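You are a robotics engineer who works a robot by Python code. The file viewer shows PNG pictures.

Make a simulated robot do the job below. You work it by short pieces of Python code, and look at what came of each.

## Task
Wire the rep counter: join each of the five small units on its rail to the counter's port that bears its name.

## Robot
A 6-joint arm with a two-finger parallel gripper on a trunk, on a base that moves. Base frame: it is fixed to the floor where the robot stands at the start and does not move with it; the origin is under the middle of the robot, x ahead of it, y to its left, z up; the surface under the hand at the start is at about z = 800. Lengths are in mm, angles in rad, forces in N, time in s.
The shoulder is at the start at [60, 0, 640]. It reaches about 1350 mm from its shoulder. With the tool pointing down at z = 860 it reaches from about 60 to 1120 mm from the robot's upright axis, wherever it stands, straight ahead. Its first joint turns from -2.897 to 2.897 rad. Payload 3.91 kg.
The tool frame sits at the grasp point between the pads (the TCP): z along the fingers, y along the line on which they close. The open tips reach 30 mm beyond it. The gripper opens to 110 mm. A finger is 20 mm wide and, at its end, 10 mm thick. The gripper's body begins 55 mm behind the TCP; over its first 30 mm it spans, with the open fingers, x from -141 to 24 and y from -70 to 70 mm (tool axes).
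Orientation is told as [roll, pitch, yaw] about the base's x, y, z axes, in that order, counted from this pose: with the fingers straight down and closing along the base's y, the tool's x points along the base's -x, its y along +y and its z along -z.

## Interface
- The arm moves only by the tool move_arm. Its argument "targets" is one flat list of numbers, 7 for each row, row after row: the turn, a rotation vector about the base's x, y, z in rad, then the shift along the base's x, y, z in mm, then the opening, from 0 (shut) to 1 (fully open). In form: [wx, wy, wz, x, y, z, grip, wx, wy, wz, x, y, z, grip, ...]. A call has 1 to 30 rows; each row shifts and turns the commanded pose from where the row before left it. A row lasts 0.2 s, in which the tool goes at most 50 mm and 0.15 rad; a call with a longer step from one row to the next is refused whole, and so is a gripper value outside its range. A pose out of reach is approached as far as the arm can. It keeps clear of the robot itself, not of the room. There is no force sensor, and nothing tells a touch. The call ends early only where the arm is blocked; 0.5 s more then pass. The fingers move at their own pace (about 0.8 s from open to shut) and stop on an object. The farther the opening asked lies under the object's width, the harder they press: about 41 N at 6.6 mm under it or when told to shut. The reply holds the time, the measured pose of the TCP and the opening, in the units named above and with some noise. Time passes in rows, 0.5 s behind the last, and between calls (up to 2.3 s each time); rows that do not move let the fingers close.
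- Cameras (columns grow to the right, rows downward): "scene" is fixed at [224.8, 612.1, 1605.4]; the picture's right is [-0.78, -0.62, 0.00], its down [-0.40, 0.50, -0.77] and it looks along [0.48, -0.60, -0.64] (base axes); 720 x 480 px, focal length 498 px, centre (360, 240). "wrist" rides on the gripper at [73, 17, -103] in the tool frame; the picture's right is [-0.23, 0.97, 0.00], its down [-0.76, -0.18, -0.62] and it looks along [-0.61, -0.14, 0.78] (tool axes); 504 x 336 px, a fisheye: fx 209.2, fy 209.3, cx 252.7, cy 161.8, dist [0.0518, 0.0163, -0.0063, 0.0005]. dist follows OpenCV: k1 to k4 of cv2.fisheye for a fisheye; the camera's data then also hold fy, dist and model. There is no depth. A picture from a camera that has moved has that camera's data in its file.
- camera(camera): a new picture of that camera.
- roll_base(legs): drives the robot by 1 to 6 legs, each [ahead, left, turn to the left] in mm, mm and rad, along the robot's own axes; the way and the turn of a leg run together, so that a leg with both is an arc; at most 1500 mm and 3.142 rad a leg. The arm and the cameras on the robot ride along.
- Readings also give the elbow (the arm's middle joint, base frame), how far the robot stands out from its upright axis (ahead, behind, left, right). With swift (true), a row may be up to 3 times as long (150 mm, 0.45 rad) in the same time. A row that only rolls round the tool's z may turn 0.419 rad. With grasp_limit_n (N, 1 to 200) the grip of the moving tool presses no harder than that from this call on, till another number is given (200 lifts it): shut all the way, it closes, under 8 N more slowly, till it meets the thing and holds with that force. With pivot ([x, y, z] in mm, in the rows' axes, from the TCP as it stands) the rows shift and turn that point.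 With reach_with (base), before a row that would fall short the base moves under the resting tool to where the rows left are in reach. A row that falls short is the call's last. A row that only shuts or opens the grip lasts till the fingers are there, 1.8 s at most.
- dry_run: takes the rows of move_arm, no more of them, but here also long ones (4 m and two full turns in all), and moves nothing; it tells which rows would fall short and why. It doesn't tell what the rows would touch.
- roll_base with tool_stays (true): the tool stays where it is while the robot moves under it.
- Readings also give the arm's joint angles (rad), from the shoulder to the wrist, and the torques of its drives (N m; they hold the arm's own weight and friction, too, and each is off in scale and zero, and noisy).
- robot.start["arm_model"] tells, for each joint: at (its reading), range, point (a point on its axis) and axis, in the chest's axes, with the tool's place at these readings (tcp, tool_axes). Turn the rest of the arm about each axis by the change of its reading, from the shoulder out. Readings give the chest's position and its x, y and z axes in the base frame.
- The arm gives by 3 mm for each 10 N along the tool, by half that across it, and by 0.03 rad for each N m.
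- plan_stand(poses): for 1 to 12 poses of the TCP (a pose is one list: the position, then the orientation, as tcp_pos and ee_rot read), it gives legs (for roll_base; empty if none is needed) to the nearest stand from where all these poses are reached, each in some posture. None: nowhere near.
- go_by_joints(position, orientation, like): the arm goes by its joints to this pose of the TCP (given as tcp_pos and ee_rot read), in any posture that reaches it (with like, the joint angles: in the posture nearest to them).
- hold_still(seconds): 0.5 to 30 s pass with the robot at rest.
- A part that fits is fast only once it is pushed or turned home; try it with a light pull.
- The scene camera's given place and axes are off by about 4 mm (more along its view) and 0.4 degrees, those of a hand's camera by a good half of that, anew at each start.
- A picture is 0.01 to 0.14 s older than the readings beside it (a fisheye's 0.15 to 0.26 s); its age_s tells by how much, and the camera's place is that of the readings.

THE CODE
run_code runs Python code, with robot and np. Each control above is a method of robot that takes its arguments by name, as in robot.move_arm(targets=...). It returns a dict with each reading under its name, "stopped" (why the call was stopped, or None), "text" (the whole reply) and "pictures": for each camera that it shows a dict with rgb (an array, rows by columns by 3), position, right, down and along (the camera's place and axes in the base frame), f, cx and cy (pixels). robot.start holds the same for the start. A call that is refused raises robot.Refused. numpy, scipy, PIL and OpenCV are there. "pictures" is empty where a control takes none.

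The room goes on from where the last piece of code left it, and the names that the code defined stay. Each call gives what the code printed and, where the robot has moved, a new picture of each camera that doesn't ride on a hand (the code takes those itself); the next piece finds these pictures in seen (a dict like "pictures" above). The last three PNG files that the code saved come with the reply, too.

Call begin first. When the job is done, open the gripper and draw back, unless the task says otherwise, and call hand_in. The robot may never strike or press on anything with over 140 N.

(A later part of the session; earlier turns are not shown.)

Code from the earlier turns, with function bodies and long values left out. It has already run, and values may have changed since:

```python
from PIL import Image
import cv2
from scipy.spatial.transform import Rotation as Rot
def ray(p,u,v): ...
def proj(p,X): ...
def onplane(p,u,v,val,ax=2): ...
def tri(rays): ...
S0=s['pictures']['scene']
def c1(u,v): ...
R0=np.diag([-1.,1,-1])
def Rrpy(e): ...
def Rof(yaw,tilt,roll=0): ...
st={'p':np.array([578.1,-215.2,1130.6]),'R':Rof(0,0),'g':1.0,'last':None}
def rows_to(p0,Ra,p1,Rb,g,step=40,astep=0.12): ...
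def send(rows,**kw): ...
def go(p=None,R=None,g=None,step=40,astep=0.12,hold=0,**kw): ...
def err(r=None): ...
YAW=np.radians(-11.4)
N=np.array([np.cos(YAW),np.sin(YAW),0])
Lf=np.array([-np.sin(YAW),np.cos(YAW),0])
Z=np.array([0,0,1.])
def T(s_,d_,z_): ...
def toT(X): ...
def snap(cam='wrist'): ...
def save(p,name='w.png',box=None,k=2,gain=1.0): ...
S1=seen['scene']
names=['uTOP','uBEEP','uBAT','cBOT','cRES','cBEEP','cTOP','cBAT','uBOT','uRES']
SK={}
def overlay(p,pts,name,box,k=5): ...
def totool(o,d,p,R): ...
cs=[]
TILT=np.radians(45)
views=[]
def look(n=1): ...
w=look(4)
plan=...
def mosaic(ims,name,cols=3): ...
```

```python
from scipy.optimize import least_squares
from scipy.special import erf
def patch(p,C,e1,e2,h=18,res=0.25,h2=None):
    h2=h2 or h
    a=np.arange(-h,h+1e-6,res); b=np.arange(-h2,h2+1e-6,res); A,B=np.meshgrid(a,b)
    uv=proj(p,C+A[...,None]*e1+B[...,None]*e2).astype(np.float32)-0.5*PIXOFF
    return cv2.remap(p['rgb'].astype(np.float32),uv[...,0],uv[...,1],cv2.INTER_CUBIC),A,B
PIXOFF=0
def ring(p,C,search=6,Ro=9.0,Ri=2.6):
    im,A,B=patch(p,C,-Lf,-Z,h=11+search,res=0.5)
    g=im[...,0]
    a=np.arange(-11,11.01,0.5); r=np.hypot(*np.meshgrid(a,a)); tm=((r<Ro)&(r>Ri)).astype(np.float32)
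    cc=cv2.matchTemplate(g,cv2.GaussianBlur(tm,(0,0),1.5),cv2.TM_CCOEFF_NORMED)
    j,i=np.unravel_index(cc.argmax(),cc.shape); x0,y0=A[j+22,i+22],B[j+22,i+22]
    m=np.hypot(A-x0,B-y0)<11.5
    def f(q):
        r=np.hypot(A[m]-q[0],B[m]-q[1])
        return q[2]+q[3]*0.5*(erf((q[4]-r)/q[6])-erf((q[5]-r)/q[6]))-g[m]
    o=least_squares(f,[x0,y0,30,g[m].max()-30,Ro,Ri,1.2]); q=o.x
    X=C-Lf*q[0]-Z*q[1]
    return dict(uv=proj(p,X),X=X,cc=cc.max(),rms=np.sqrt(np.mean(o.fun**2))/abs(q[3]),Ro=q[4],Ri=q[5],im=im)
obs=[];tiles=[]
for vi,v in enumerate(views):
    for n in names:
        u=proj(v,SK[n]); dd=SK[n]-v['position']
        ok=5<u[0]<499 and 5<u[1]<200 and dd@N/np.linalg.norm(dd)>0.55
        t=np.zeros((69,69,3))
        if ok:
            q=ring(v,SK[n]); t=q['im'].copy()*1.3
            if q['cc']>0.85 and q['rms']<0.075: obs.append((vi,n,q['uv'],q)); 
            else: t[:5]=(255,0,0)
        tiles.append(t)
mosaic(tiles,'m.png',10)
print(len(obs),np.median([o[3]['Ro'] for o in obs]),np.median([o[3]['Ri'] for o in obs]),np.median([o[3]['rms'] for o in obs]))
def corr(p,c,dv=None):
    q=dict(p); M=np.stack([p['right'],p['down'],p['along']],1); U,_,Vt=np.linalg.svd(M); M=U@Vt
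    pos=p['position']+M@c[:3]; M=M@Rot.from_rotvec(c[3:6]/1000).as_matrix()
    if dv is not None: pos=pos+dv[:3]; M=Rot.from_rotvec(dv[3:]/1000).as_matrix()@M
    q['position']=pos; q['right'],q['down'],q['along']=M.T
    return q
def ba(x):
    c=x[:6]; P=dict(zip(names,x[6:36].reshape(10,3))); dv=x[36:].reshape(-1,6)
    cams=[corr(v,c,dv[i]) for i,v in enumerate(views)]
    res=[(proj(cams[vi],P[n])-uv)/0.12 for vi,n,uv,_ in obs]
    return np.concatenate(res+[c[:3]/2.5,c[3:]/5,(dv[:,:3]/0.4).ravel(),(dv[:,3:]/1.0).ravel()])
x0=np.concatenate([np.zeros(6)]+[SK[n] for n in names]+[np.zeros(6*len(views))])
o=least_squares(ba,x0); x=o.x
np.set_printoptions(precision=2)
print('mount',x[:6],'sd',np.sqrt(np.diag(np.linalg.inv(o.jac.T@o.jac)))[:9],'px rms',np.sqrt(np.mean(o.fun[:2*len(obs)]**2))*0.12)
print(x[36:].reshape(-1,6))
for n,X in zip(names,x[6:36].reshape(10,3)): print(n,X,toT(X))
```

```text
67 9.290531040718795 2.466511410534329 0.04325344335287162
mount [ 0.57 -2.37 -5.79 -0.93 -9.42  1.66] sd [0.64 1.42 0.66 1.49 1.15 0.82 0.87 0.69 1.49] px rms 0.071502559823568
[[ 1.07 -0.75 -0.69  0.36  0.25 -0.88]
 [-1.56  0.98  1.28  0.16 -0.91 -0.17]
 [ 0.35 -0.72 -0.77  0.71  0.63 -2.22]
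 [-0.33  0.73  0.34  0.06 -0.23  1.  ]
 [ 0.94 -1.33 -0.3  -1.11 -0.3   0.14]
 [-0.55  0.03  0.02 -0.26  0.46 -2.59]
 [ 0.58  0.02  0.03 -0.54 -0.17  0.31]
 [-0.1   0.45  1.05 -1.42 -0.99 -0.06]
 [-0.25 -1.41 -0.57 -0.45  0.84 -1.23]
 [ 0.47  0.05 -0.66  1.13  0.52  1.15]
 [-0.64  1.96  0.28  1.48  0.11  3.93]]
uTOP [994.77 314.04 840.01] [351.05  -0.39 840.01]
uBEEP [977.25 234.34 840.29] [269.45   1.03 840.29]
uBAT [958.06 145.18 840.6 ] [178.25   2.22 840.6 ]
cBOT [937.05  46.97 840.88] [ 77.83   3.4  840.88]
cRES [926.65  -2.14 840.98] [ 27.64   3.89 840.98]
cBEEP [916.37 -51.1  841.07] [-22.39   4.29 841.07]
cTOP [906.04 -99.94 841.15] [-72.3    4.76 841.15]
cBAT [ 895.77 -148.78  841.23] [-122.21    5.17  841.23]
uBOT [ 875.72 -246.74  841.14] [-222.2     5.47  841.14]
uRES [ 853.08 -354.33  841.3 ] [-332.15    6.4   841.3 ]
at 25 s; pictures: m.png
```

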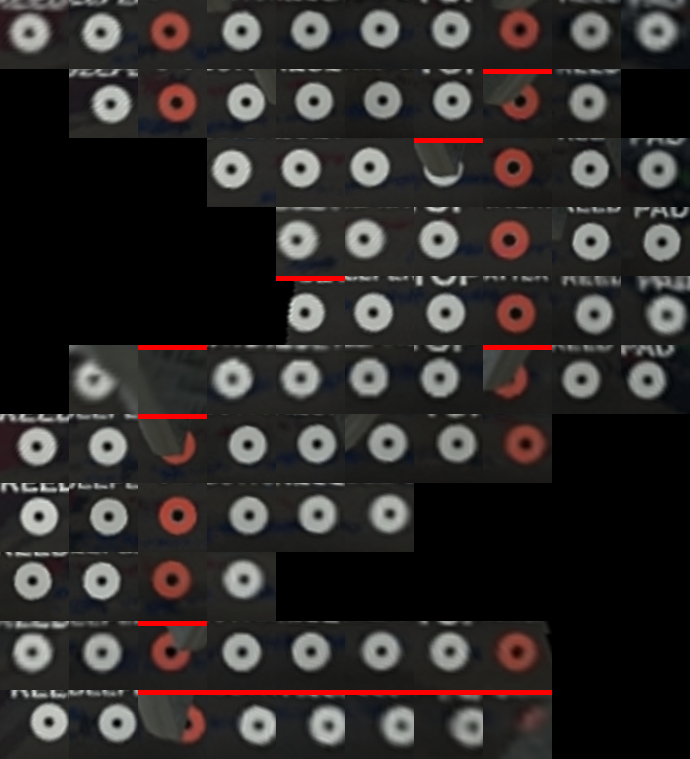

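```python
MC=x[:6].copy(); SK=dict(zip(names,x[6:36].reshape(10,3)))
for v in views:
    M=np.stack([v['right'],v['down'],v['along']],1); Rr=Rrpy(v['read'][1])
    print(Rr.T@(v['position']-v['read'][0]), np.ptp(v['all_pos'],axis=0))
print({n:np.round(np.median([o_[3]['Ri'] for o_ in obs if o_[1]==n]),2) for n in names})
go(T(250,190,900),Rof(YAW+np.radians(60),TILT),hold=1)
fv=[]
for g in (1.0,0.6,0.3,0.11,0.0):
    go(g=g); robot.hold_still(seconds=0.5); fv.append(look(3)); print(err())
Rr=Rrpy(fv[0]['read'][1]); CAMP=Rr.T@(fv[0]['position']-fv[0]['read'][0]); CAMR=Rr.T@np.stack([fv[0][k] for k in('right','down','along')],1); print(CAMP,CAMR)
def toolcam(p,c=None):
    q=dict(p); q['position']=CAMP; q['right'],q['down'],q['along']=CAMR.T
    return corr(q,MC if c is None else c)
def zoom(p,box,k=6,gain=1.3,lines=(),pts=(),cam=None,gamma=1.0):
    a=np.clip(255*(np.clip(p['rgb'][box[1]:box[3],box[0]:box[2]].astype(np.float32)*gain,0,255)/255)**gamma,0,255)
    im=np.clip(cv2.resize(a,None,fx=k,fy=k,interpolation=cv2.INTER_CUBIC),0,255).astype(np.uint8).copy()
    cam=cam or p
    f=lambda X:((proj(cam,X)-np.array(box[:2])+0.5)*k-0.5)
    for L in lines:
        L=np.array(L,float); P=np.vstack([np.linspace(L[i],L[i+1],6) for i in range(len(L)-1)])
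        cv2.polylines(im,[np.round(f(P)*16).astype(np.int32)],False,(255,0,255),1,cv2.LINE_AA,4)
    for X in pts: cv2.circle(im,tuple(int(z) for z in np.round(f(X)*16)),32,(0,255,255),-1,cv2.LINE_AA,4)
    return im
def fingerlines(wd):
    L=[]
    for sg in(-1,1):
        y0=sg*wd/2;y1=sg*(wd/2+10)
        L+=[[[10,y0,-10],[10,y0,30],[10,y1,30],[10,y1,-10]],[[10,y0,30],[-10,y0,30],[-10,y0,-10]]]
    return L
mosaic([zoom(v,(150,80,380,200),k=4,gain=1.6,lines=fingerlines(v['grip']),cam=toolcam(v)) for v in fv[:2]],'m.png',1)
mosaic([zoom(v,(200,85,310,185),k=5,gain=1.6,lines=l,cam=toolcam(v)) for l0 in(0,1) for v in fv[2:] for l in [fingerlines(v['grip']) if l0 else []]],'m2.png',3)
```

```text
[  72.64   15.74 -102.43] [0. 0. 0.]
[  73.76   15.98 -102.93] [0. 0. 0.]
[  73.29   16.49 -102.8 ] [0. 0. 0.]
[  73.06   16.12 -101.97] [0. 0. 0.]
[  73.48   17.73 -101.08] [0. 0. 0.]
[  72.86   15.99 -101.43] [0. 0. 0.]
[  73.63   17.56 -103.1 ] [0. 0. 0.]
[  74.32   16.38 -102.79] [0. 0. 0.]
[  73.38   18.79 -102.59] [0. 0. 0.]
[  73.12   17.42 -104.12] [0. 0. 0.]
[  72.58   16.51 -100.85] [0. 0. 0.]
{'uTOP': np.float64(2.45), 'uBEEP': np.float64(2.47), 'uBAT': np.float64(3.2), 'cBOT': np.float64(2.48), 'cRES': np.float64(2.45), 'cBEEP': np.float64(2.5), 'cTOP': np.float64(2.46), 'cBAT': np.float64(3.23), 'uBOT': np.float64(2.43), 'uRES': np.float64(2.38)}
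t 29 pos [785.8 254.5 902. ] err [-2.36  1.88  2.  ] rot err(mrad) [ 4.1 -0.8 -0.1] grip 110.1
t 30 pos [786.  254.4 902.1] err [-2.16  1.78  2.1 ] rot err(mrad) [ 1.58  2.38 -1.4 ] grip 65.8
t 31 pos [786.1 254.4 901.7] err [-2.06  1.78  1.7 ] rot err(mrad) [-0.39  3.18 -0.11] grip 33.5
t 32 pos [787.6 254.7 902.7] err [-0.56  2.08  2.7 ] rot err(mrad) [-0.19  4.9  -1.7 ] grip 11.9
t 34 pos [786.4 253.8 901.6] err [-1.76  1.18  1.6 ] rot err(mrad) [ 2.7  -2.39 -3.23] grip 0.1
[  73.09   17.05 -102.24] [[-0.23 -0.76 -0.6 ]
 [ 0.97 -0.18 -0.14]
 [ 0.   -0.62  0.78]]
at 34 s; pictures: scene, m.png, m2.png
```

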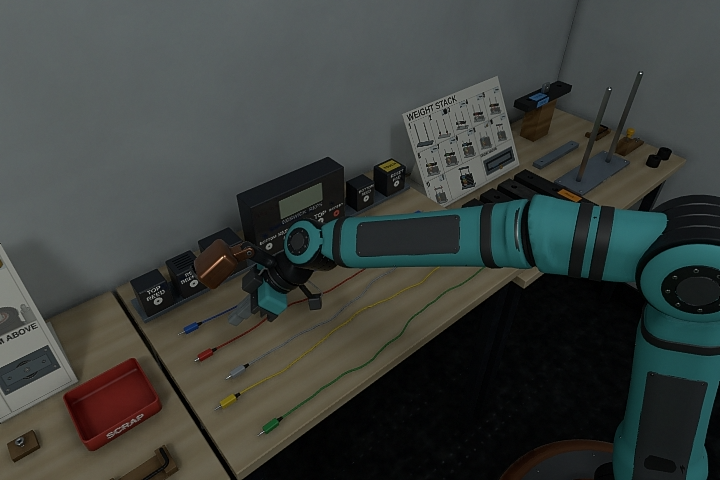

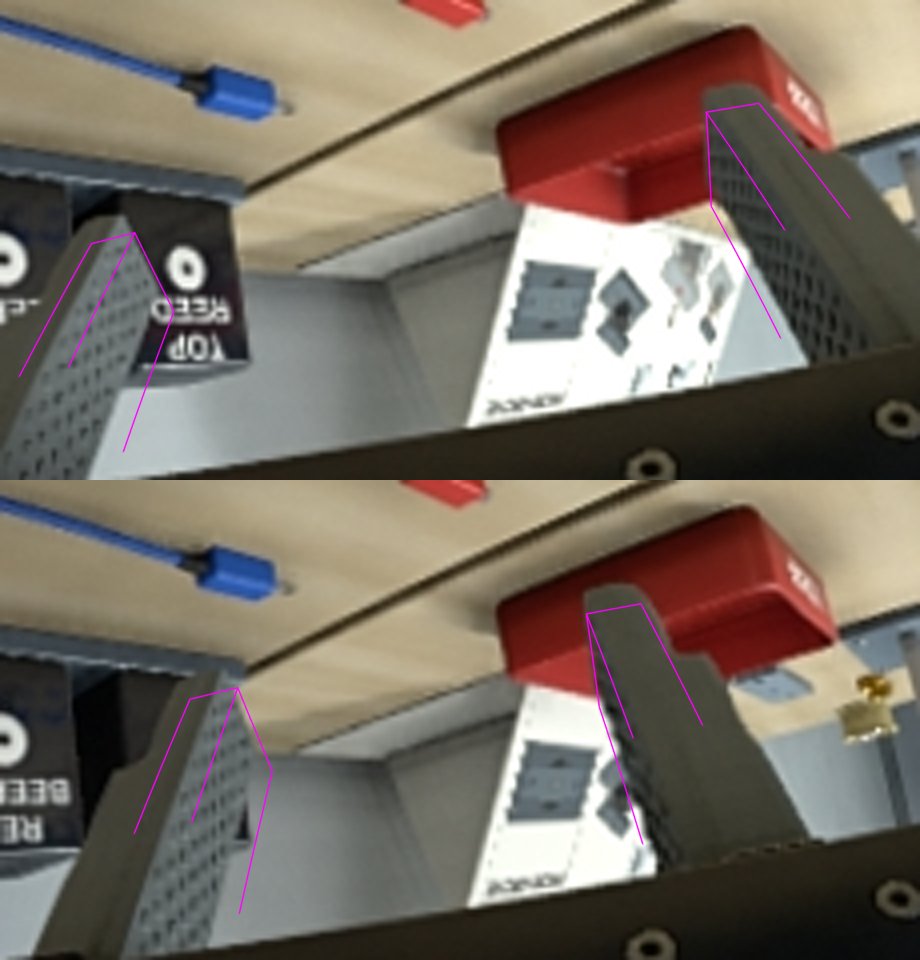

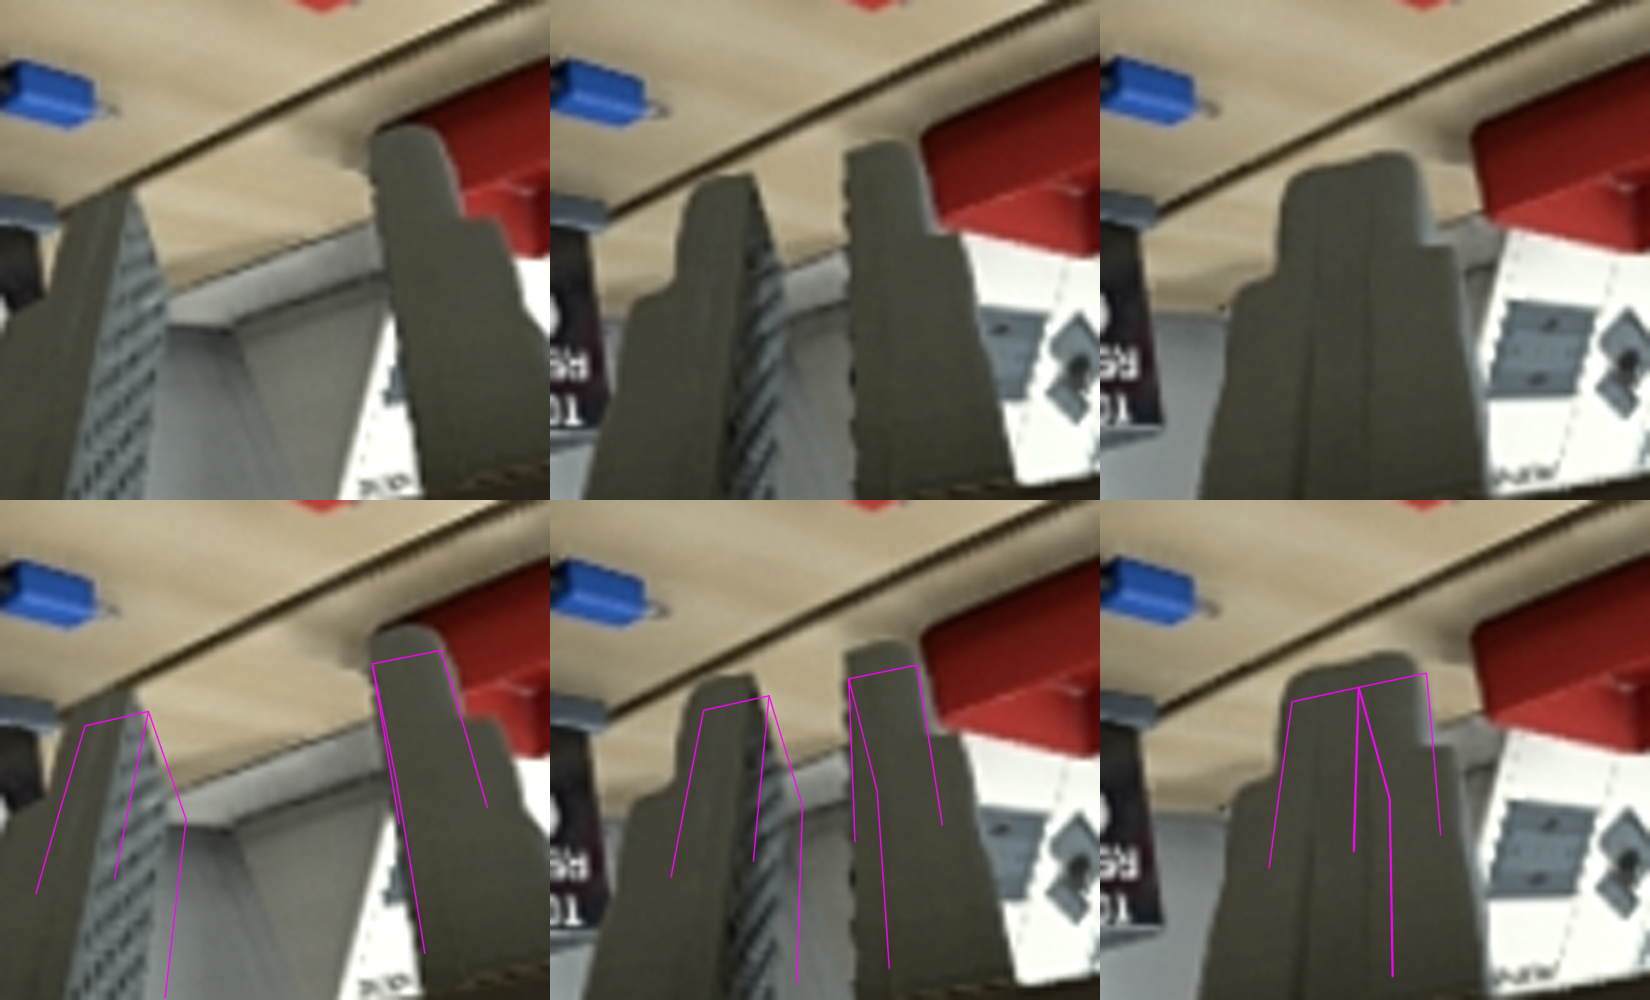

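```python
allv=views+fv
CAMP=np.mean([v['cmd'][1].T@(v['position']-v['cmd'][0]-np.array([-1.2,1.8,1.3])) for v in allv],0)
Mm=np.mean([v['cmd'][1].T@np.stack([v[k] for k in('right','down','along')],1) for v in allv],0); U,_,Vt=np.linalg.svd(Mm); CAMR=U@Vt
print(CAMP,np.round(CAMR.T,4).tolist())
print('cam pos minus cmd-derived'); print(np.array([v['position']-(v['cmd'][0]+v['cmd'][1]@np.array([73,17,-103.])) for v in allv]))
CAMP=np.array([73,17,-103.])
def zp(x,y,box,k): return np.array([box[0]+(x+.5)/k-.5,box[1]+(y+.5)/k-.5])
fo=[([10,-33/2,30],zp(131,186,(200,85),5)),([10,33/2,30],zp(369,140,(200,85),5)),([10,-12.1/2,30],zp(202,174,(200,85),5)),([10,12.1/2,30],zp(293,153,(200,85),5)),([10,0,30],zp(245,164,(200,85),5)),
([10,-55,30],zp(122,215,(150,80),4)),([10,55,30],zp(702,93,(150,80),4)),([10,-33,30],zp(222,188,(150,80),4)),([10,33,30],zp(583,112,(150,80),4))]
def mkcam(v,p,R,c,dv=None,intr=(0,0,0)):
    q=dict(v); pos=CAMP+CAMR@c[:3]; M=CAMR@Rot.from_rotvec(c[3:6]/1000).as_matrix()
    if dv is not None: p=p+dv[:3]; R=Rot.from_rotvec(dv[3:]/1000).as_matrix()@R
    q['position']=p+R@pos; q['right'],q['down'],q['along']=(R@M).T
    q['f']=209.2*(1+intr[0]/1000); q['fy']=209.3*(1+intr[0]/1000); q['cx']=252.7+intr[1]; q['cy']=161.8+intr[2]
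    return q
def ba2(x,wf):
    c=x[:6]; P=dict(zip(names,x[6:36].reshape(10,3))); intr=x[36:39]; dv=x[39:].reshape(-1,6)
    cams=[mkcam(v,*v['cmd'],c,dv[i],intr) for i,v in enumerate(views)]
    res=[(proj(cams[vi],P[n])-uv)/0.08 for vi,n,uv,_ in obs]
    tc=mkcam(views[0],np.zeros(3),np.eye(3),c,None,intr)
    res+=[(proj(tc,X)-uv)*wf for X,uv in fo]
    return np.concatenate(res+[c[:3]/2.5,c[3:]/5,intr/np.array([5,1,1]),(dv[:,:3]/0.4).ravel(),(dv[:,3:]/1.0).ravel()])
for wf in(0.001,1.5):
    x0=np.concatenate([np.zeros(6)]+[SK[n] for n in names]+[np.zeros(3+6*len(views))])
    o=least_squares(ba2,x0,args=(wf,)); x=o.x; k=2*len(obs)
    print('mount',x[:6],'intr',x[36:39],'sd',np.sqrt(np.diag(np.linalg.inv(o.jac.T@o.jac)))[:9],'px rms',np.sqrt(np.mean(o.fun[:k]**2))*0.08,'cost',o.cost)
    print('finger res',o.fun[k:k+18]/wf)
    print(x[39:].reshape(-1,6))
    for n,X in zip(names,x[6:36].reshape(10,3)): print(n,X,toT(X))
```

```text
[  73.19   16.94 -102.49] [[-0.2283, 0.9736, 0.0008], [-0.7611, -0.1779, -0.6237], [-0.6071, -0.143, 0.7816]]
cam pos minus cmd-derived
[[-1.93  1.82  0.59]
 [-2.29  1.41  0.09]
 [-0.8   1.05 -0.51]
 [ 0.    0.1   0.49]
 [-0.74  0.06  0.1 ]
 [-0.33  1.82  0.4 ]
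 [-0.71  3.2  -0.31]
 [-0.63  2.25 -1.71]
 [-1.17  1.82  1.59]
 [-1.78  2.82  3.2 ]
 [-1.01  0.28  0.3 ]
 [-2.11  2.19  0.99]
 [-1.91  2.19  1.29]
 [-0.71  1.39  1.49]
 [-1.71  2.09  2.79]
 [-0.81  1.49  1.69]]
mount [ 2.44 -1.43 -5.08 -4.92 -7.1  -0.76] intr [-1.3   1.39 -0.66] sd [0.67 1.39 0.63 1.48 2.68 0.76 0.82 0.65 1.44] px rms 0.05667614427819101 cost 196.63939347323898
finger res [ 1.92  0.88 -1.67  0.75  1.33  0.27 -0.69  1.04  0.78  0.55  1.56  0.29 -0.9   0.82  1.99  0.82 -1.01  1.37]
[[ 0.35 -0.31 -1.24  0.96  0.54  1.02]
 [-2.78  1.    1.13  1.03  0.16  0.37]
 [ 0.28 -0.71 -1.28  0.33  0.38 -1.27]
 [ 0.14  0.95  0.99  0.91 -0.65 -0.36]
 [ 1.08 -1.88  0.31 -2.26 -0.56  1.44]
 [ 0.04 -0.13 -0.67 -0.59  0.73 -5.89]
 [ 1.27  0.57 -0.53 -0.8   0.11 -0.79]
 [ 0.76  0.09 -0.79 -1.19  0.43 -0.13]
 [-0.19 -2.36  0.25 -1.88  0.19 -0.44]
 [-0.09  0.71  0.95  0.78 -0.95  2.08]
 [-0.85  2.09  0.89  2.38 -0.66  3.46]]
uTOP [998.07 311.85 841.4 ] [349.54  -4.06 841.4 ]
uBEEP [980.2  232.01 841.9 ] [267.75  -2.32 841.9 ]
uBAT [960.48 142.9  842.46] [176.5   -0.61 842.46]
cBOT [938.93  44.99 843.04] [ 76.26   1.16 843.04]
cRES [928.27  -3.91 843.31] [ 26.22   1.95 843.31]
cBEEP [917.78 -52.66 843.54] [-23.64   2.6  843.54]
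cTOP [ 907.25 -101.26  843.76] [-73.37   3.32 843.76]
cBAT [ 896.76 -149.8   844.01] [-123.02    4.    844.01]
uBOT [ 875.91 -246.99  844.41] [-222.42    5.23  844.41]
uRES [ 852.74 -353.56  845.01] [-331.46    6.87  845.01]
mount [ 2.61 -1.17 -3.84 -4.8  -6.53 -0.7 ] intr [-1.77  1.46 -0.72] sd [0.27 0.3  0.5  1.47 2.45 0.75 0.8  0.33 0.45] px rms 0.05460970754282746 cost 213.43487308255433
finger res [ 1.44  0.22 -1.84 -0.    0.94 -0.42 -0.96  0.31  0.44 -0.16  0.8  -0.25 -0.68  0.    1.38  0.21 -1.01  0.58]
[[ 0.32 -0.26 -1.3   0.95  0.61  0.91]
 [-2.82  1.06  1.08  1.02  0.19  0.26]
 [ 0.24 -0.71 -1.33  0.31  0.43 -1.35]
 [ 0.16  0.91  0.91  0.87 -0.62 -0.48]
 [ 1.21 -1.51  0.43 -2.1  -0.73  1.68]
 [-0.02 -0.55 -0.54 -0.79  0.63 -6.11]
 [ 1.23  0.63 -0.59 -0.76  0.15 -0.77]
 [ 0.72  0.11 -0.85 -1.11  0.46 -0.03]
 [-0.2  -2.43  0.18 -1.82  0.21 -0.39]
 [-0.09  0.3   1.02  0.57 -1.03  1.91]
 [-0.74  2.45  0.97  2.57 -0.8   3.77]]
uTOP [998.92 311.61 841.61] [349.48  -4.94 841.61]
uBEEP [981.16 231.83 842.08] [267.76  -3.3  842.08]
uBAT [961.54 142.75 842.61] [176.56  -1.67 842.61]
cBOT [940.05  44.83 843.17] [ 76.33   0.04 843.17]
cRES [929.41  -4.09 843.43] [ 26.28   0.8  843.43]
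cBEEP [918.94 -52.85 843.65] [-23.6    1.43 843.65]
cTOP [ 908.42 -101.48  843.87] [-73.35   2.12 843.87]
cBAT [ 897.93 -150.05  844.12] [-123.03    2.8   844.12]
uBOT [ 877.09 -247.27  844.51] [-222.46    4.02  844.51]
uRES [ 853.86 -353.81  845.14] [-331.48    5.73  845.14]
at 34 s; pictures: none, as the robot has not moved
```

```python
def pose_of(v,w=(0,0.5,0.5)):
    M=np.stack([v[k] for k in('right','down','along')],1); U,_,Vt=np.linalg.svd(M); Rp=U@Vt@CAMR.T; pp=v['position']-Rp@CAMP
    ps=[v['cmd'][0]+np.array([-1.2,1.6,0.8]),v['read'][0],pp]; Rs=[v['cmd'][1],Rrpy(v['read'][1]),Rp]
    return sum(a*b for a,b in zip(w,ps)),Rot.from_matrix(np.array(Rs)).mean(weights=np.array(w)+1e-9).as_matrix()
def skline(q):
    d=np.array([-np.sin(q[2]),np.cos(q[2]),0]); n=np.array([np.cos(q[2]),np.sin(q[2]),0])
    ss=[q[3],q[4],q[5],100,50,0,-50,-100,q[6],q[7]]; off=[q[9],q[10],q[11],0,0,0,0,0,q[12],q[13]]
    return {nm:np.array([q[0],q[1],q[8]])+d*s_+n*o_ for nm,s_,o_ in zip(names,ss,off)}
def ba3(x,PS):
    c=x[:6]; P=skline(x[6:20]); intr=x[20:23]; dv=x[23:].reshape(-1,6)
    cams=[mkcam(v,*PS[i],c,dv[i],intr) for i,v in enumerate(views)]
    res=[(proj(cams[vi],P[n])-uv)/0.07 for vi,n,uv,_ in obs]
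    tc=mkcam(views[0],np.zeros(3),np.eye(3),c,None,intr)
    res+=[(proj(tc,np.array(X)+np.array([0,np.sign(X[1])*0.8,0]))-uv)*1.5 for X,uv in fo]
    return np.concatenate(res+[c[:3]/2.5,c[3:]/5,intr/np.array([3,.5,.5]),(dv[:,:3]/0.8).ravel(),(dv[:,3:]/2.0).ravel()])
for w in((1,0,0),(0,1,0),(0,0,1),(0.2,0.4,0.4),(0,.5,.5)):
    PS=[pose_of(v,w) for v in views]
    x0=np.concatenate([np.zeros(6),[917,-51,YAW,373,292,200,-200,-310,841,0,0,0,0,0],np.zeros(3+6*len(views))])
    o=least_squares(ba3,x0,args=(PS,),x_scale='jac'); x=o.x; k=2*len(obs)
    print(w,'mount',x[:6],'intr',x[20:23],'px rms %.3f'%(np.sqrt(np.mean(o.fun[:k]**2))*0.07),'cost %.1f'%o.cost,'dv rms',x[23:].reshape(-1,6).std(0))
    print('   ',x[6:20],np.degrees(x[8]))
MC=x[:6].copy(); INTR=x[20:23].copy(); SK=skline(x[6:20]); YAW=x[8]; DV=x[23:].reshape(-1,6)
N=np.array([np.cos(YAW),np.sin(YAW),0]); Lf=np.array([-np.sin(YAW),np.cos(YAW),0]); O=np.array([x[6],x[7],0])
def cam(v,dv=None): return mkcam(v,*pose_of(v),MC,dv,INTR)
def tcam(v): return mkcam(v,np.zeros(3),np.eye(3),MC,None,INTR)
CV=[cam(v,DV[i]) for i,v in enumerate(views)]
def around(c,X,hw=30,hh=18):
    u=proj(c,X); a=int(np.clip(u[0]-hw,0,504-2*hw)); b=int(np.clip(u[1]-hh,0,336-2*hh)); return (a,b,a+2*hw,b+2*hh)
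mosaic([zoom(CV[7],around(CV[7],[912,303,805],40,22),k=9),zoom(CV[8],around(CV[8],[912,303,805],40,22),k=9),zoom(CV[3],around(CV[3],[765,-311,805],40,22),k=9),zoom(CV[9],around(CV[9],[836,327,805],40,22),k=9)],'m.png',2)
```

```text
(1, 0, 0) mount [ 1.62 -0.68 -3.62 -3.18 -5.4   0.81] intr [-2.78  0.35 -0.46] px rms 0.030 cost 76.6 dv rms [1.11 1.69 0.9  1.41 0.51 3.15]
    [ 918.51  -49.96   -0.2   370.69  290.2   199.94 -200.23 -310.8   844.1     0.26    0.11    0.05   -0.03   -0.02] -11.654458688749992
(0, 1, 0) mount [ 1.52 -0.14 -4.38 -1.17 -4.89  0.8 ] intr [-1.91  0.33 -0.32] px rms 0.030 cost 59.7 dv rms [1.05 1.11 0.83 0.82 0.37 3.29]
    [ 917.94  -49.49   -0.2   370.15  289.89  199.85 -200.29 -310.86  844.66    0.24    0.05    0.02   -0.03   -0.06] -11.584912099875172
(0, 0, 1) mount [ 1.44  0.05 -4.22  0.98 -4.33  1.56] intr [-1.36  0.39 -0.44] px rms 0.032 cost 64.7 dv rms [0.89 1.55 0.85 0.71 0.35 2.84]
    [ 918.24  -49.72   -0.2   370.82  290.29  200.   -200.15 -310.51  843.54    0.49    0.21    0.1     0.04    0.11] -11.557721212211069
(0.2, 0.4, 0.4) mount [ 1.51 -0.18 -4.17 -0.71 -4.77  1.11] intr [-1.86  0.36 -0.39] px rms 0.030 cost 58.0 dv rms [0.94 1.35 0.71 0.66 0.25 2.96]
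    [ 918.18  -49.68   -0.2   370.53  290.11  199.93 -200.22 -310.71  844.1     0.34    0.13    0.06   -0.      0.01] -11.587687938096746
(0, 0.5, 0.5) mount [ 1.48 -0.05 -4.3  -0.1  -4.61  1.18] intr [-1.63  0.36 -0.38] px rms 0.031 cost 58.3 dv rms [0.93 1.3  0.79 0.71 0.31 2.97]
    [ 918.09  -49.61   -0.2   370.49  290.09  199.92 -200.22 -310.69  844.1     0.36    0.13    0.06    0.01    0.02] -11.571177968451073
at 34 s; pictures: m.png
```

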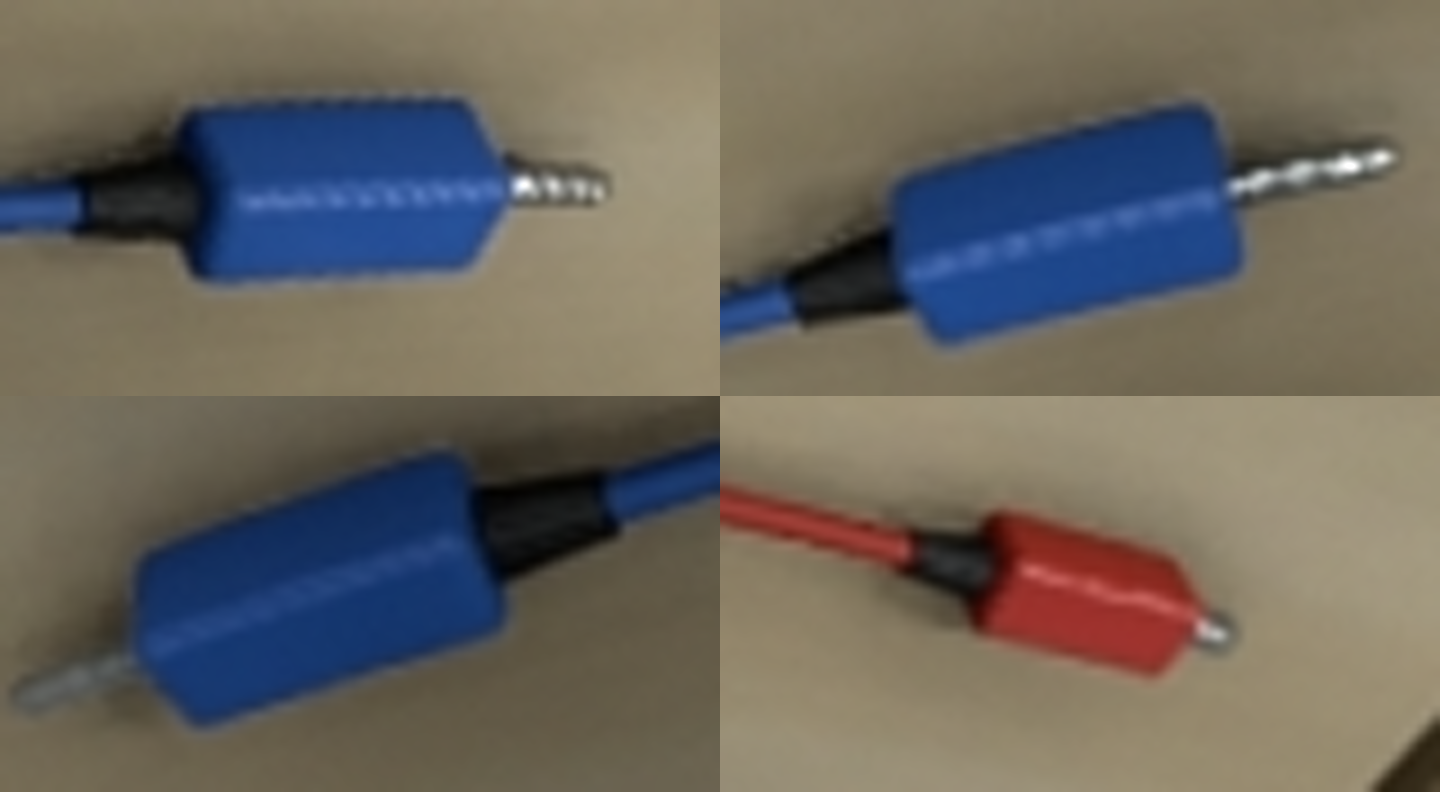

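```python
from scipy.ndimage import map_coordinates
def rays_of(c,U,V):
    xd=(U-c['cx'])/c['f']; yd=(V-c['cy'])/c['fy']; td=np.hypot(xd,yd); k=c['dist']; t=td.copy()
    for i in range(8):
        t=t-(t*(1+k[0]*t**2+k[1]*t**4+k[2]*t**6+k[3]*t**8)-td)/(1+3*k[0]*t**2+5*k[1]*t**4+7*k[2]*t**6+9*k[3]*t**8)
    s_=np.sin(t)/np.maximum(td,1e-9)
    return (xd*s_)[...,None]*c['right']+(yd*s_)[...,None]*c['down']+np.cos(t)[...,None]*c['along']
def boxdist(o,D,C,Rb,half,rad):
    # signed distance (mm) of rays to a rounded box
    ol=Rb.T@(o-C); Dl=D@Rb; t0=-(Dl@ol); h=np.array(half)-rad
    lo=t0-25; hi=t0+25
    def sd(t):
        q=np.abs(ol+t[:,None]*Dl)-h
        return np.linalg.norm(np.maximum(q,0),axis=1)+np.minimum(q.max(1),0)-rad
    for i in range(26):
        a=hi-0.618*(hi-lo); b=lo+0.618*(hi-lo); m=sd(a)<sd(b); hi=np.where(m,b,hi); lo=np.where(m,lo,a)
    return sd((lo+hi)/2)
def segdist(o,D,A,B):
    ts=np.linspace(0,1,25); P=A+ts[:,None]*(B-A)-o
    return np.sqrt(np.maximum((P**2).sum(1)[None]-(D@P.T)**2,0)).min(1)
def feat(rgb,col):
    r,g,b=[rgb[...,i].astype(np.float32) for i in range(3)]
    return {'blue':b-r,'red':r-g,'green':g-r,'yellow':(r+g)/2-b,'grey':b-0.75*r}[col]
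def Rplug(yaw,pitch=0,roll=0): return Rot.from_euler('xyz',[roll,-pitch,yaw]).as_matrix()
def prep(c,col,C,Rb,half,rad,band=3.0):
    u=proj(c,C); rr=int(28*209/np.linalg.norm(C-c['position']))
    U,V=np.meshgrid(np.arange(max(0,int(u[0])-rr),min(504,int(u[0])+rr)),np.arange(max(0,int(u[1])-rr),min(336,int(u[1])+rr)))
    U=U.ravel();V=V.ravel(); D=rays_of(c,U.astype(float),V.astype(float)); o=c['position']
    d=boxdist(o,D,C,Rb,half,rad); ax=Rb[:,0]
    m=(np.abs(d)<band)&(segdist(o,D,C-ax*half[0],C-ax*(half[0]+14))>5.0)&(segdist(o,D,C+ax*half[0],C+ax*(half[0]+10))>3.5)&(c['rgb'][V,U].sum(-1)>25)
    return o,D[m],feat(c['rgb'],col)[V[m],U[m]],np.linalg.norm(C-o)/209
def silres(pr,C,Rb,half,rad):
    o,D,f,mm=pr; a=0.5*(1-erf(boxdist(o,D,C,Rb,half,rad)/(1.3*mm)))
    A=np.stack([a,1-a],1); co=np.linalg.lstsq(A,f,rcond=None)[0]
    return (A@co-f)/max(f.std(),1e-3)
def pluglines(C,Rb,half=None,pin=14):
    h=np.array(HALF if half is None else half); f=lambda *a:C+Rb@(np.array(a)*h)
    L=[[f(s_,-1,-1),f(s_,1,-1),f(s_,1,1),f(s_,-1,1),f(s_,-1,-1)] for s_ in(-1,1)]+[[f(-1,a,b),f(1,a,b)] for a in(-1,1) for b in(-1,1)]
    return L+[[f(1,0,0),f(1,0,0)+Rb[:,0]*pin]]
def blob(c,col,X,rad=22):
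    b=around(c,X,rad,rad); f=cv2.GaussianBlur(feat(c['rgb'][b[1]:b[3],b[0]:b[2]],col),(0,0),2.5)
    m=f>f.max()-0.25*(f.max()-np.median(f)); V,U=np.nonzero(m); return U.mean()+b[0],V.mean()+b[1]
for vs,X0,yw in(((7,8,9),[912,303,808],YAW+np.pi/2),((2,3,4),[765,-311,808],YAW-np.pi/2)):
    C,e=tri([ray(CV[i],*blob(CV[i],'blue',X0,28)) for i in vs]); q=np.array([*C,yw,13,6,6,1.5])
    for it in range(3):
        prs=[prep(CV[i],'blue',q[:3],Rplug(q[3]),q[4:7],q[7]) for i in vs]
        q=least_squares(lambda q:np.concatenate([silres(p_,q[:3],Rplug(q[3]),q[4:7],q[7]) for p_ in prs]),q,diff_step=None,x_scale=[1,1,1,.05,1,1,1,1],jac='3-point').x
    print(q,np.degrees(q[3]-YAW),toT(q[:3]))
    mosaic([zoom(CV[i],around(CV[i],q[:3],40,22),k=7,lines=pluglines(q[:3],Rplug(q[3]),q[4:7])) for i in vs],'m%d.png'%vs[0],3)
```

```text
[912.9  300.58 805.16   1.33  13.86   6.11   6.09   2.84] 87.87413893649135 [342.03  75.33 805.16]
[ 761.69 -313.57  805.13   -1.81   13.98    6.08    6.08    2.81] -92.1868146329066 [-289.97  100.28  805.13]
at 34 s; pictures: m7.png, m2.png
```

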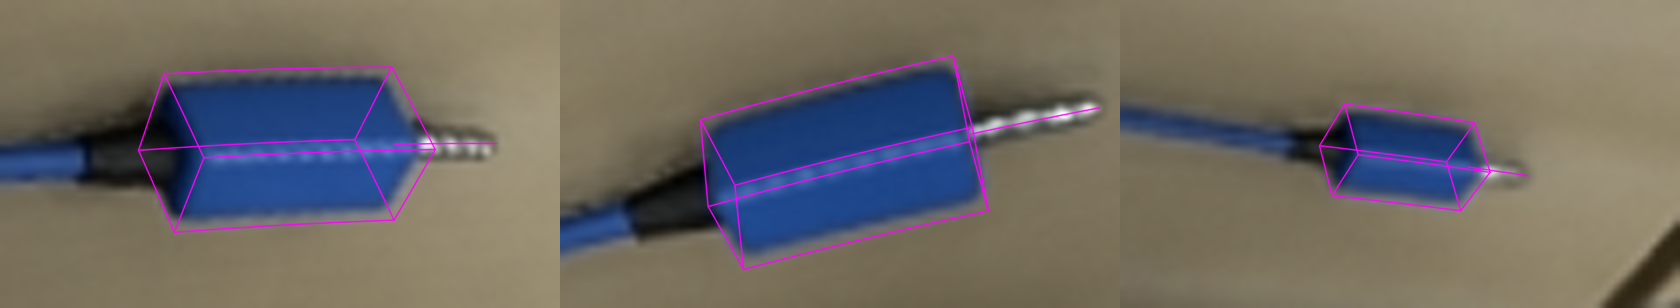

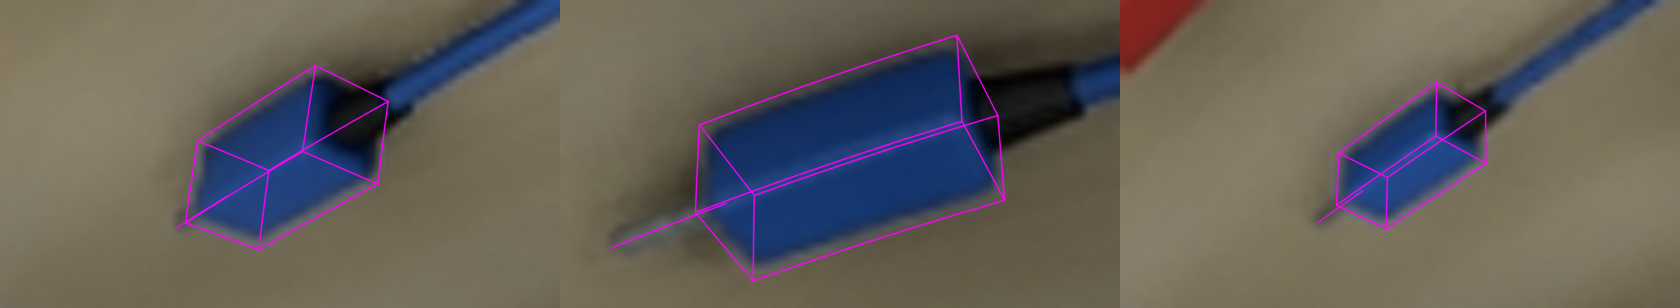

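```python
HALF=np.array([14,6.08,6.08]); RAD=2.8; ZP=805.15; OFF=np.array([-1.2,1.6,0.8]); APEX=np.array([10,0,30.])
def grasp_tcp(C,yaw,up=0,back=4.0,clear=1.5):
    R=Rof(yaw,TILT); ax=np.array([np.cos(yaw),np.sin(yaw),0])
    return np.asarray(C)-ax*back+Z*(-6+clear+up)-R@APEX,R
def dry(seq):
    p,R=st['p'],st['R']; rows=[]
    for p1,R1 in seq: rows+=rows_to(p,R,p1,R1,st['g'],step=400,astep=0.6); p,R=p1,R1
    return robot.dry_run(targets=[float(x) for row in rows for x in row])['text']
def fitplug(c,col,C,yaw,zsd=0.8):
    q=np.array([*C,yaw])
    for it,band in enumerate((6,3.5,2.5)):
        pr=prep(c,col,q[:3],Rplug(q[3]),HALF,RAD,band)
        sc=lambda: 1/(0.15*3)
        o=least_squares(lambda q:np.concatenate([silres(pr,q[:3],Rplug(q[3]),HALF,RAD)*2.2,[(q[2]-ZP)/zsd]]),q,x_scale=[1,1,1,.05],jac='3-point'); q=o.x
    return q[:3],q[3],np.sqrt(np.mean(o.fun[:-1]**2))/2.2
C=np.array([761.7,-313.6,ZP]); yw=YAW+np.radians(-92.2)
seq=[(T(100,230,960),Rof(YAW,TILT)),(T(-240,170,930),Rof(yw,TILT)),grasp_tcp(C,yw,45),grasp_tcp(C,yw)]
print(dry(seq))
go(*seq[0],g=0.3); go(*seq[1]); go(seq[2][0]-OFF,seq[2][1],hold=2,step=25); print(err()); print(st['last']['joint angles'])
v=look(3); c=cam(v); C1,y1,rms=fitplug(c,'blue',C,yw); print(C1,np.degrees(y1-YAW),rms)
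save(v,k=2,gain=1.3)
mosaic([zoom(c,around(c,C1,50,40),k=7),zoom(c,around(c,C1,50,40),k=7,lines=pluglines(C1,Rplug(y1)))],'m.png',2)
```

```text
every row is in reach
t 42 pos [ 766.3 -297.3  874.4] err [-0.92  0.28  1.27] rot err(mrad) [ 3.83  5.63 -0.21] grip 33.0
[0.208, 0.318, 0.0, 1.644, -0.815, 1.319, 1.873]
[ 761.13 -319.73  802.54] -92.50657606037166 0.27791216957820913
at 42 s; pictures: scene, w.png, m.png
```

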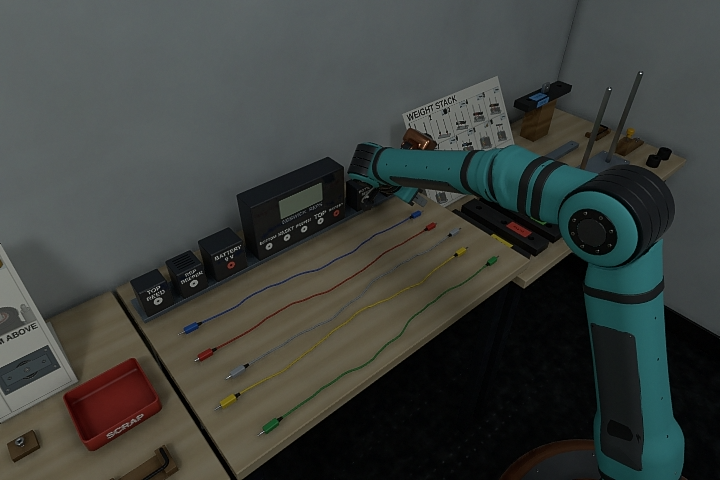

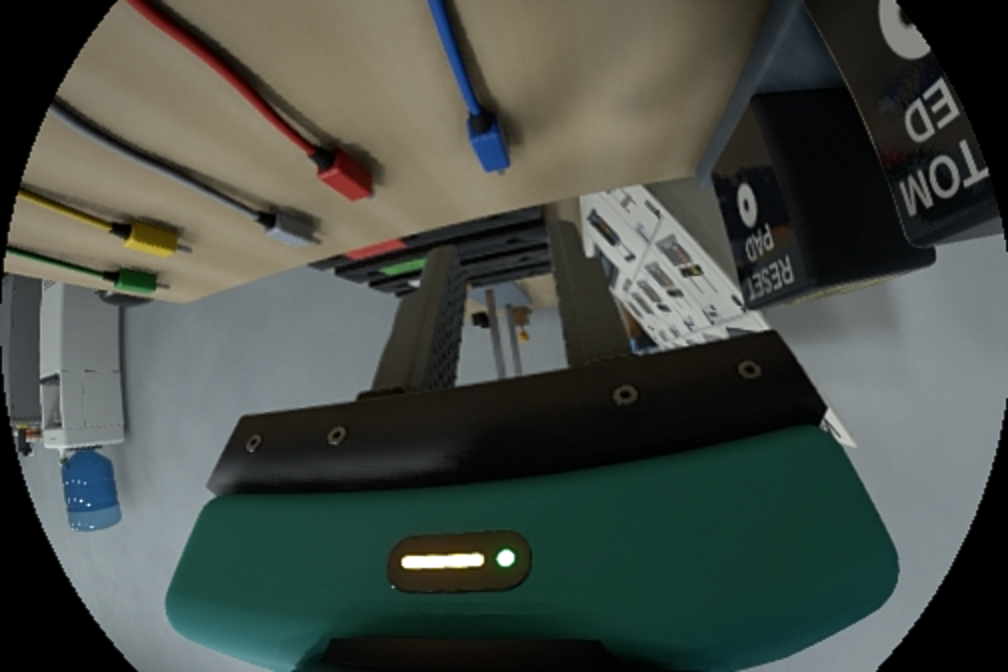

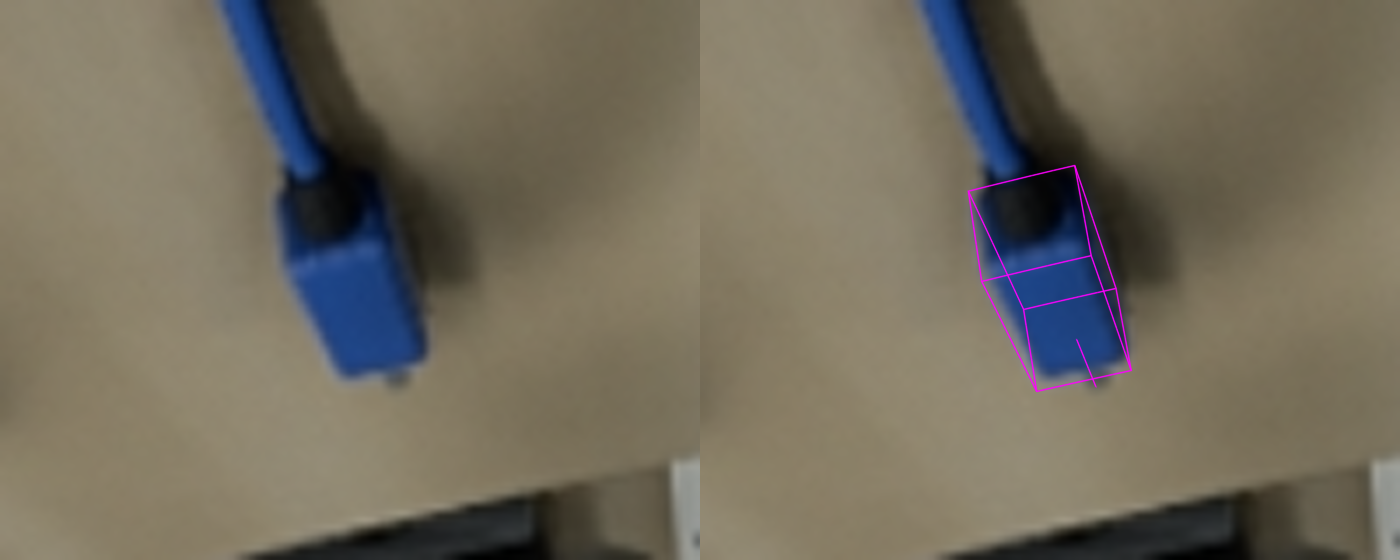

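```python
hv=[c]
for dy,up in((25,35),(0,18)):
    p_,R_=grasp_tcp(C,yw+np.radians(dy),up); go(p_-OFF-(N*0 if dy==0 else 0),R_,hold=2,step=20) if dy==0 else go(p_-OFF+Z*25-N*25,Rof(yw-np.radians(15),TILT),hold=2,step=20)
    hv.append(cam(look(3)))
cs_=[CV[2],CV[3],CV[4]]+hv
def joint(q,prs):
    r=[silres(p_,q[:3]+q[8+3*i:11+3*i],Rplug(q[3]),q[4:7],q[7])*2.2 for i,p_ in enumerate(prs)]
    return np.concatenate(r+[q[8:]/np.repeat([0.4]*3+[0.8]*len(hv),3)])
q=np.array([*C,yw,13.6,5.7,5.7,1.8]+[0]*3*len(cs_))
for it in range(3):
    prs=[prep(c_,'blue',q[:3]+q[8+3*i:11+3*i],Rplug(q[3]),q[4:7],q[7],3.0) for i,c_ in enumerate(cs_)]
    q=least_squares(joint,q,args=(prs,),x_scale=[1,1,1,.05]+[1]*(len(q)-4)).x
print(q[:8],np.degrees(q[3]-YAW)); print(q[8:].reshape(-1,3))
mosaic([zoom(c_,around(c_,q[:3],36,30),k=7,lines=pluglines(q[:3]+q[8+3*i:11+3*i],Rplug(q[3]),q[4:7])) for i,c_ in enumerate(cs_)],'m.png',3)
```

```text
[ 761.02 -312.77  805.97   -1.81   13.43    5.4     5.79    1.59] -92.28055568940914
[[ 0.35  0.29 -0.27]
 [-0.45  0.05  0.46]
 [ 0.08 -0.13  0.16]
 [ 2.11 -1.35 -0.37]
 [-2.51  0.11  0.19]
 [ 0.72  0.13 -0.93]]
at 44 s; pictures: scene, m.png
```

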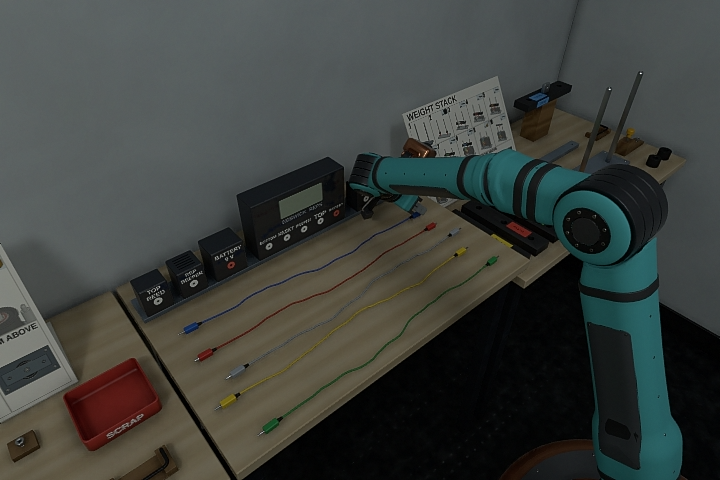

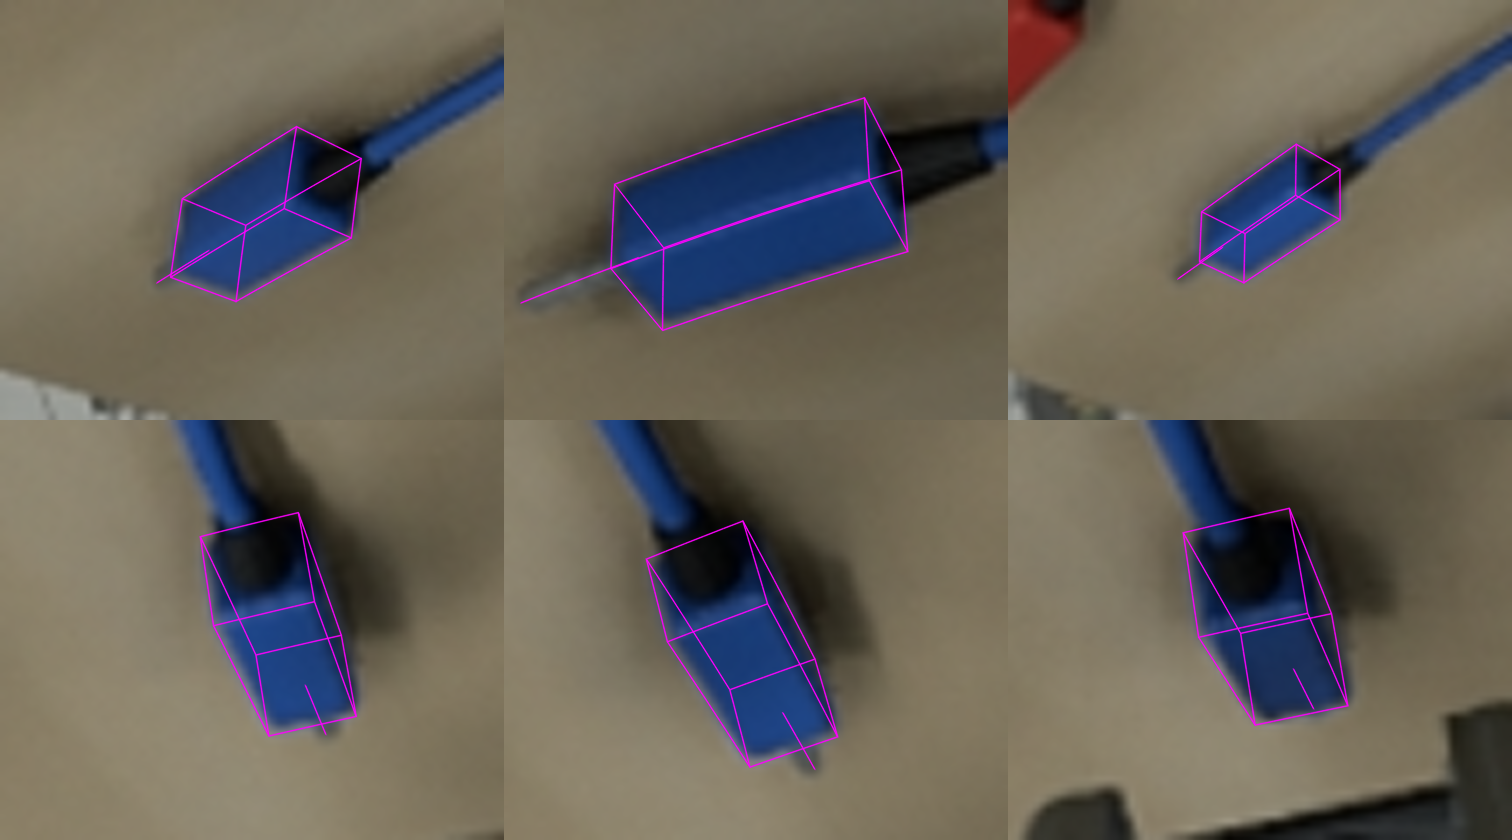

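```python
HALF=np.array([13.45,5.5,5.6]); RAD=1.6; ZP=805.7
RH=Rof(0,TILT)   # tool axes in the hand frame (ahead, left, up), origin at the fingers' lowest corner
def hcam(v): return mkcam(v,-RH@APEX,RH,MC,None,INTR)
def toH(v,X):
    p,R=pose_of(v); return RH@(R.T@(X-p)-APEX)
WANT=np.array([3.3,0,4.0])
def cur_yaw():
    y=st['R'][:,1]; return np.arctan2(-y[0],y[1])
def moveH(d,dyaw=0,hold=2,step=20,**kw):
    Rz=Rplug(cur_yaw()); R=Rplug(dyaw)@st['R']
    return go(st['p']+st['R']@APEX+Rz@np.array(d,float)-R@APEX,R,hold=hold,step=step,**kw)
def measure(col,C,yw,n=3,show=True):
    v=look(n); c=cam(v); C1,y1,rms=fitplug(c,col,C,yw); h=toH(v,C1)
    dy=(y1-cur_yaw()+np.pi)%(2*np.pi)-np.pi
    print('plug',C1,'inH',h,'dyaw %.1f rms %.2f'%(np.degrees(dy),rms),'apex z %.1f'%(pose_of(v)[0]+pose_of(v)[1]@APEX)[2])
    if show: mosaic([zoom(c,around(c,C1,50,40),k=7),zoom(c,around(c,C1,50,40),k=7,lines=pluglines(C1,Rplug(y1)))],'m.png',2)
    return v,C1,y1,h,dy
C=q[:3].copy(); yw=q[3]
v,C1,y1,h,dy=measure('blue',C,yw)
moveH(h-WANT+[0,0,4],dy); print(err())
v,C1,y1,h,dy=measure('blue',C,yw)
```

```text
plug [ 761.67 -312.9   805.07] inH [  0.4    1.56 -14.48] dyaw 0.3 rms 0.30 apex z 819.6
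t 45 pos [ 766.7 -293.6  834. ] err [-2.66  1.52  2.34] rot err(mrad) [-3.34  1.53 -1.21] grip 33.0
plug [ 764.4  -307.51  804.22] inH [-0.8   1.05 -1.39] dyaw -1.0 rms 0.35 apex z 805.6
at 45 s; pictures: scene, m.png
```

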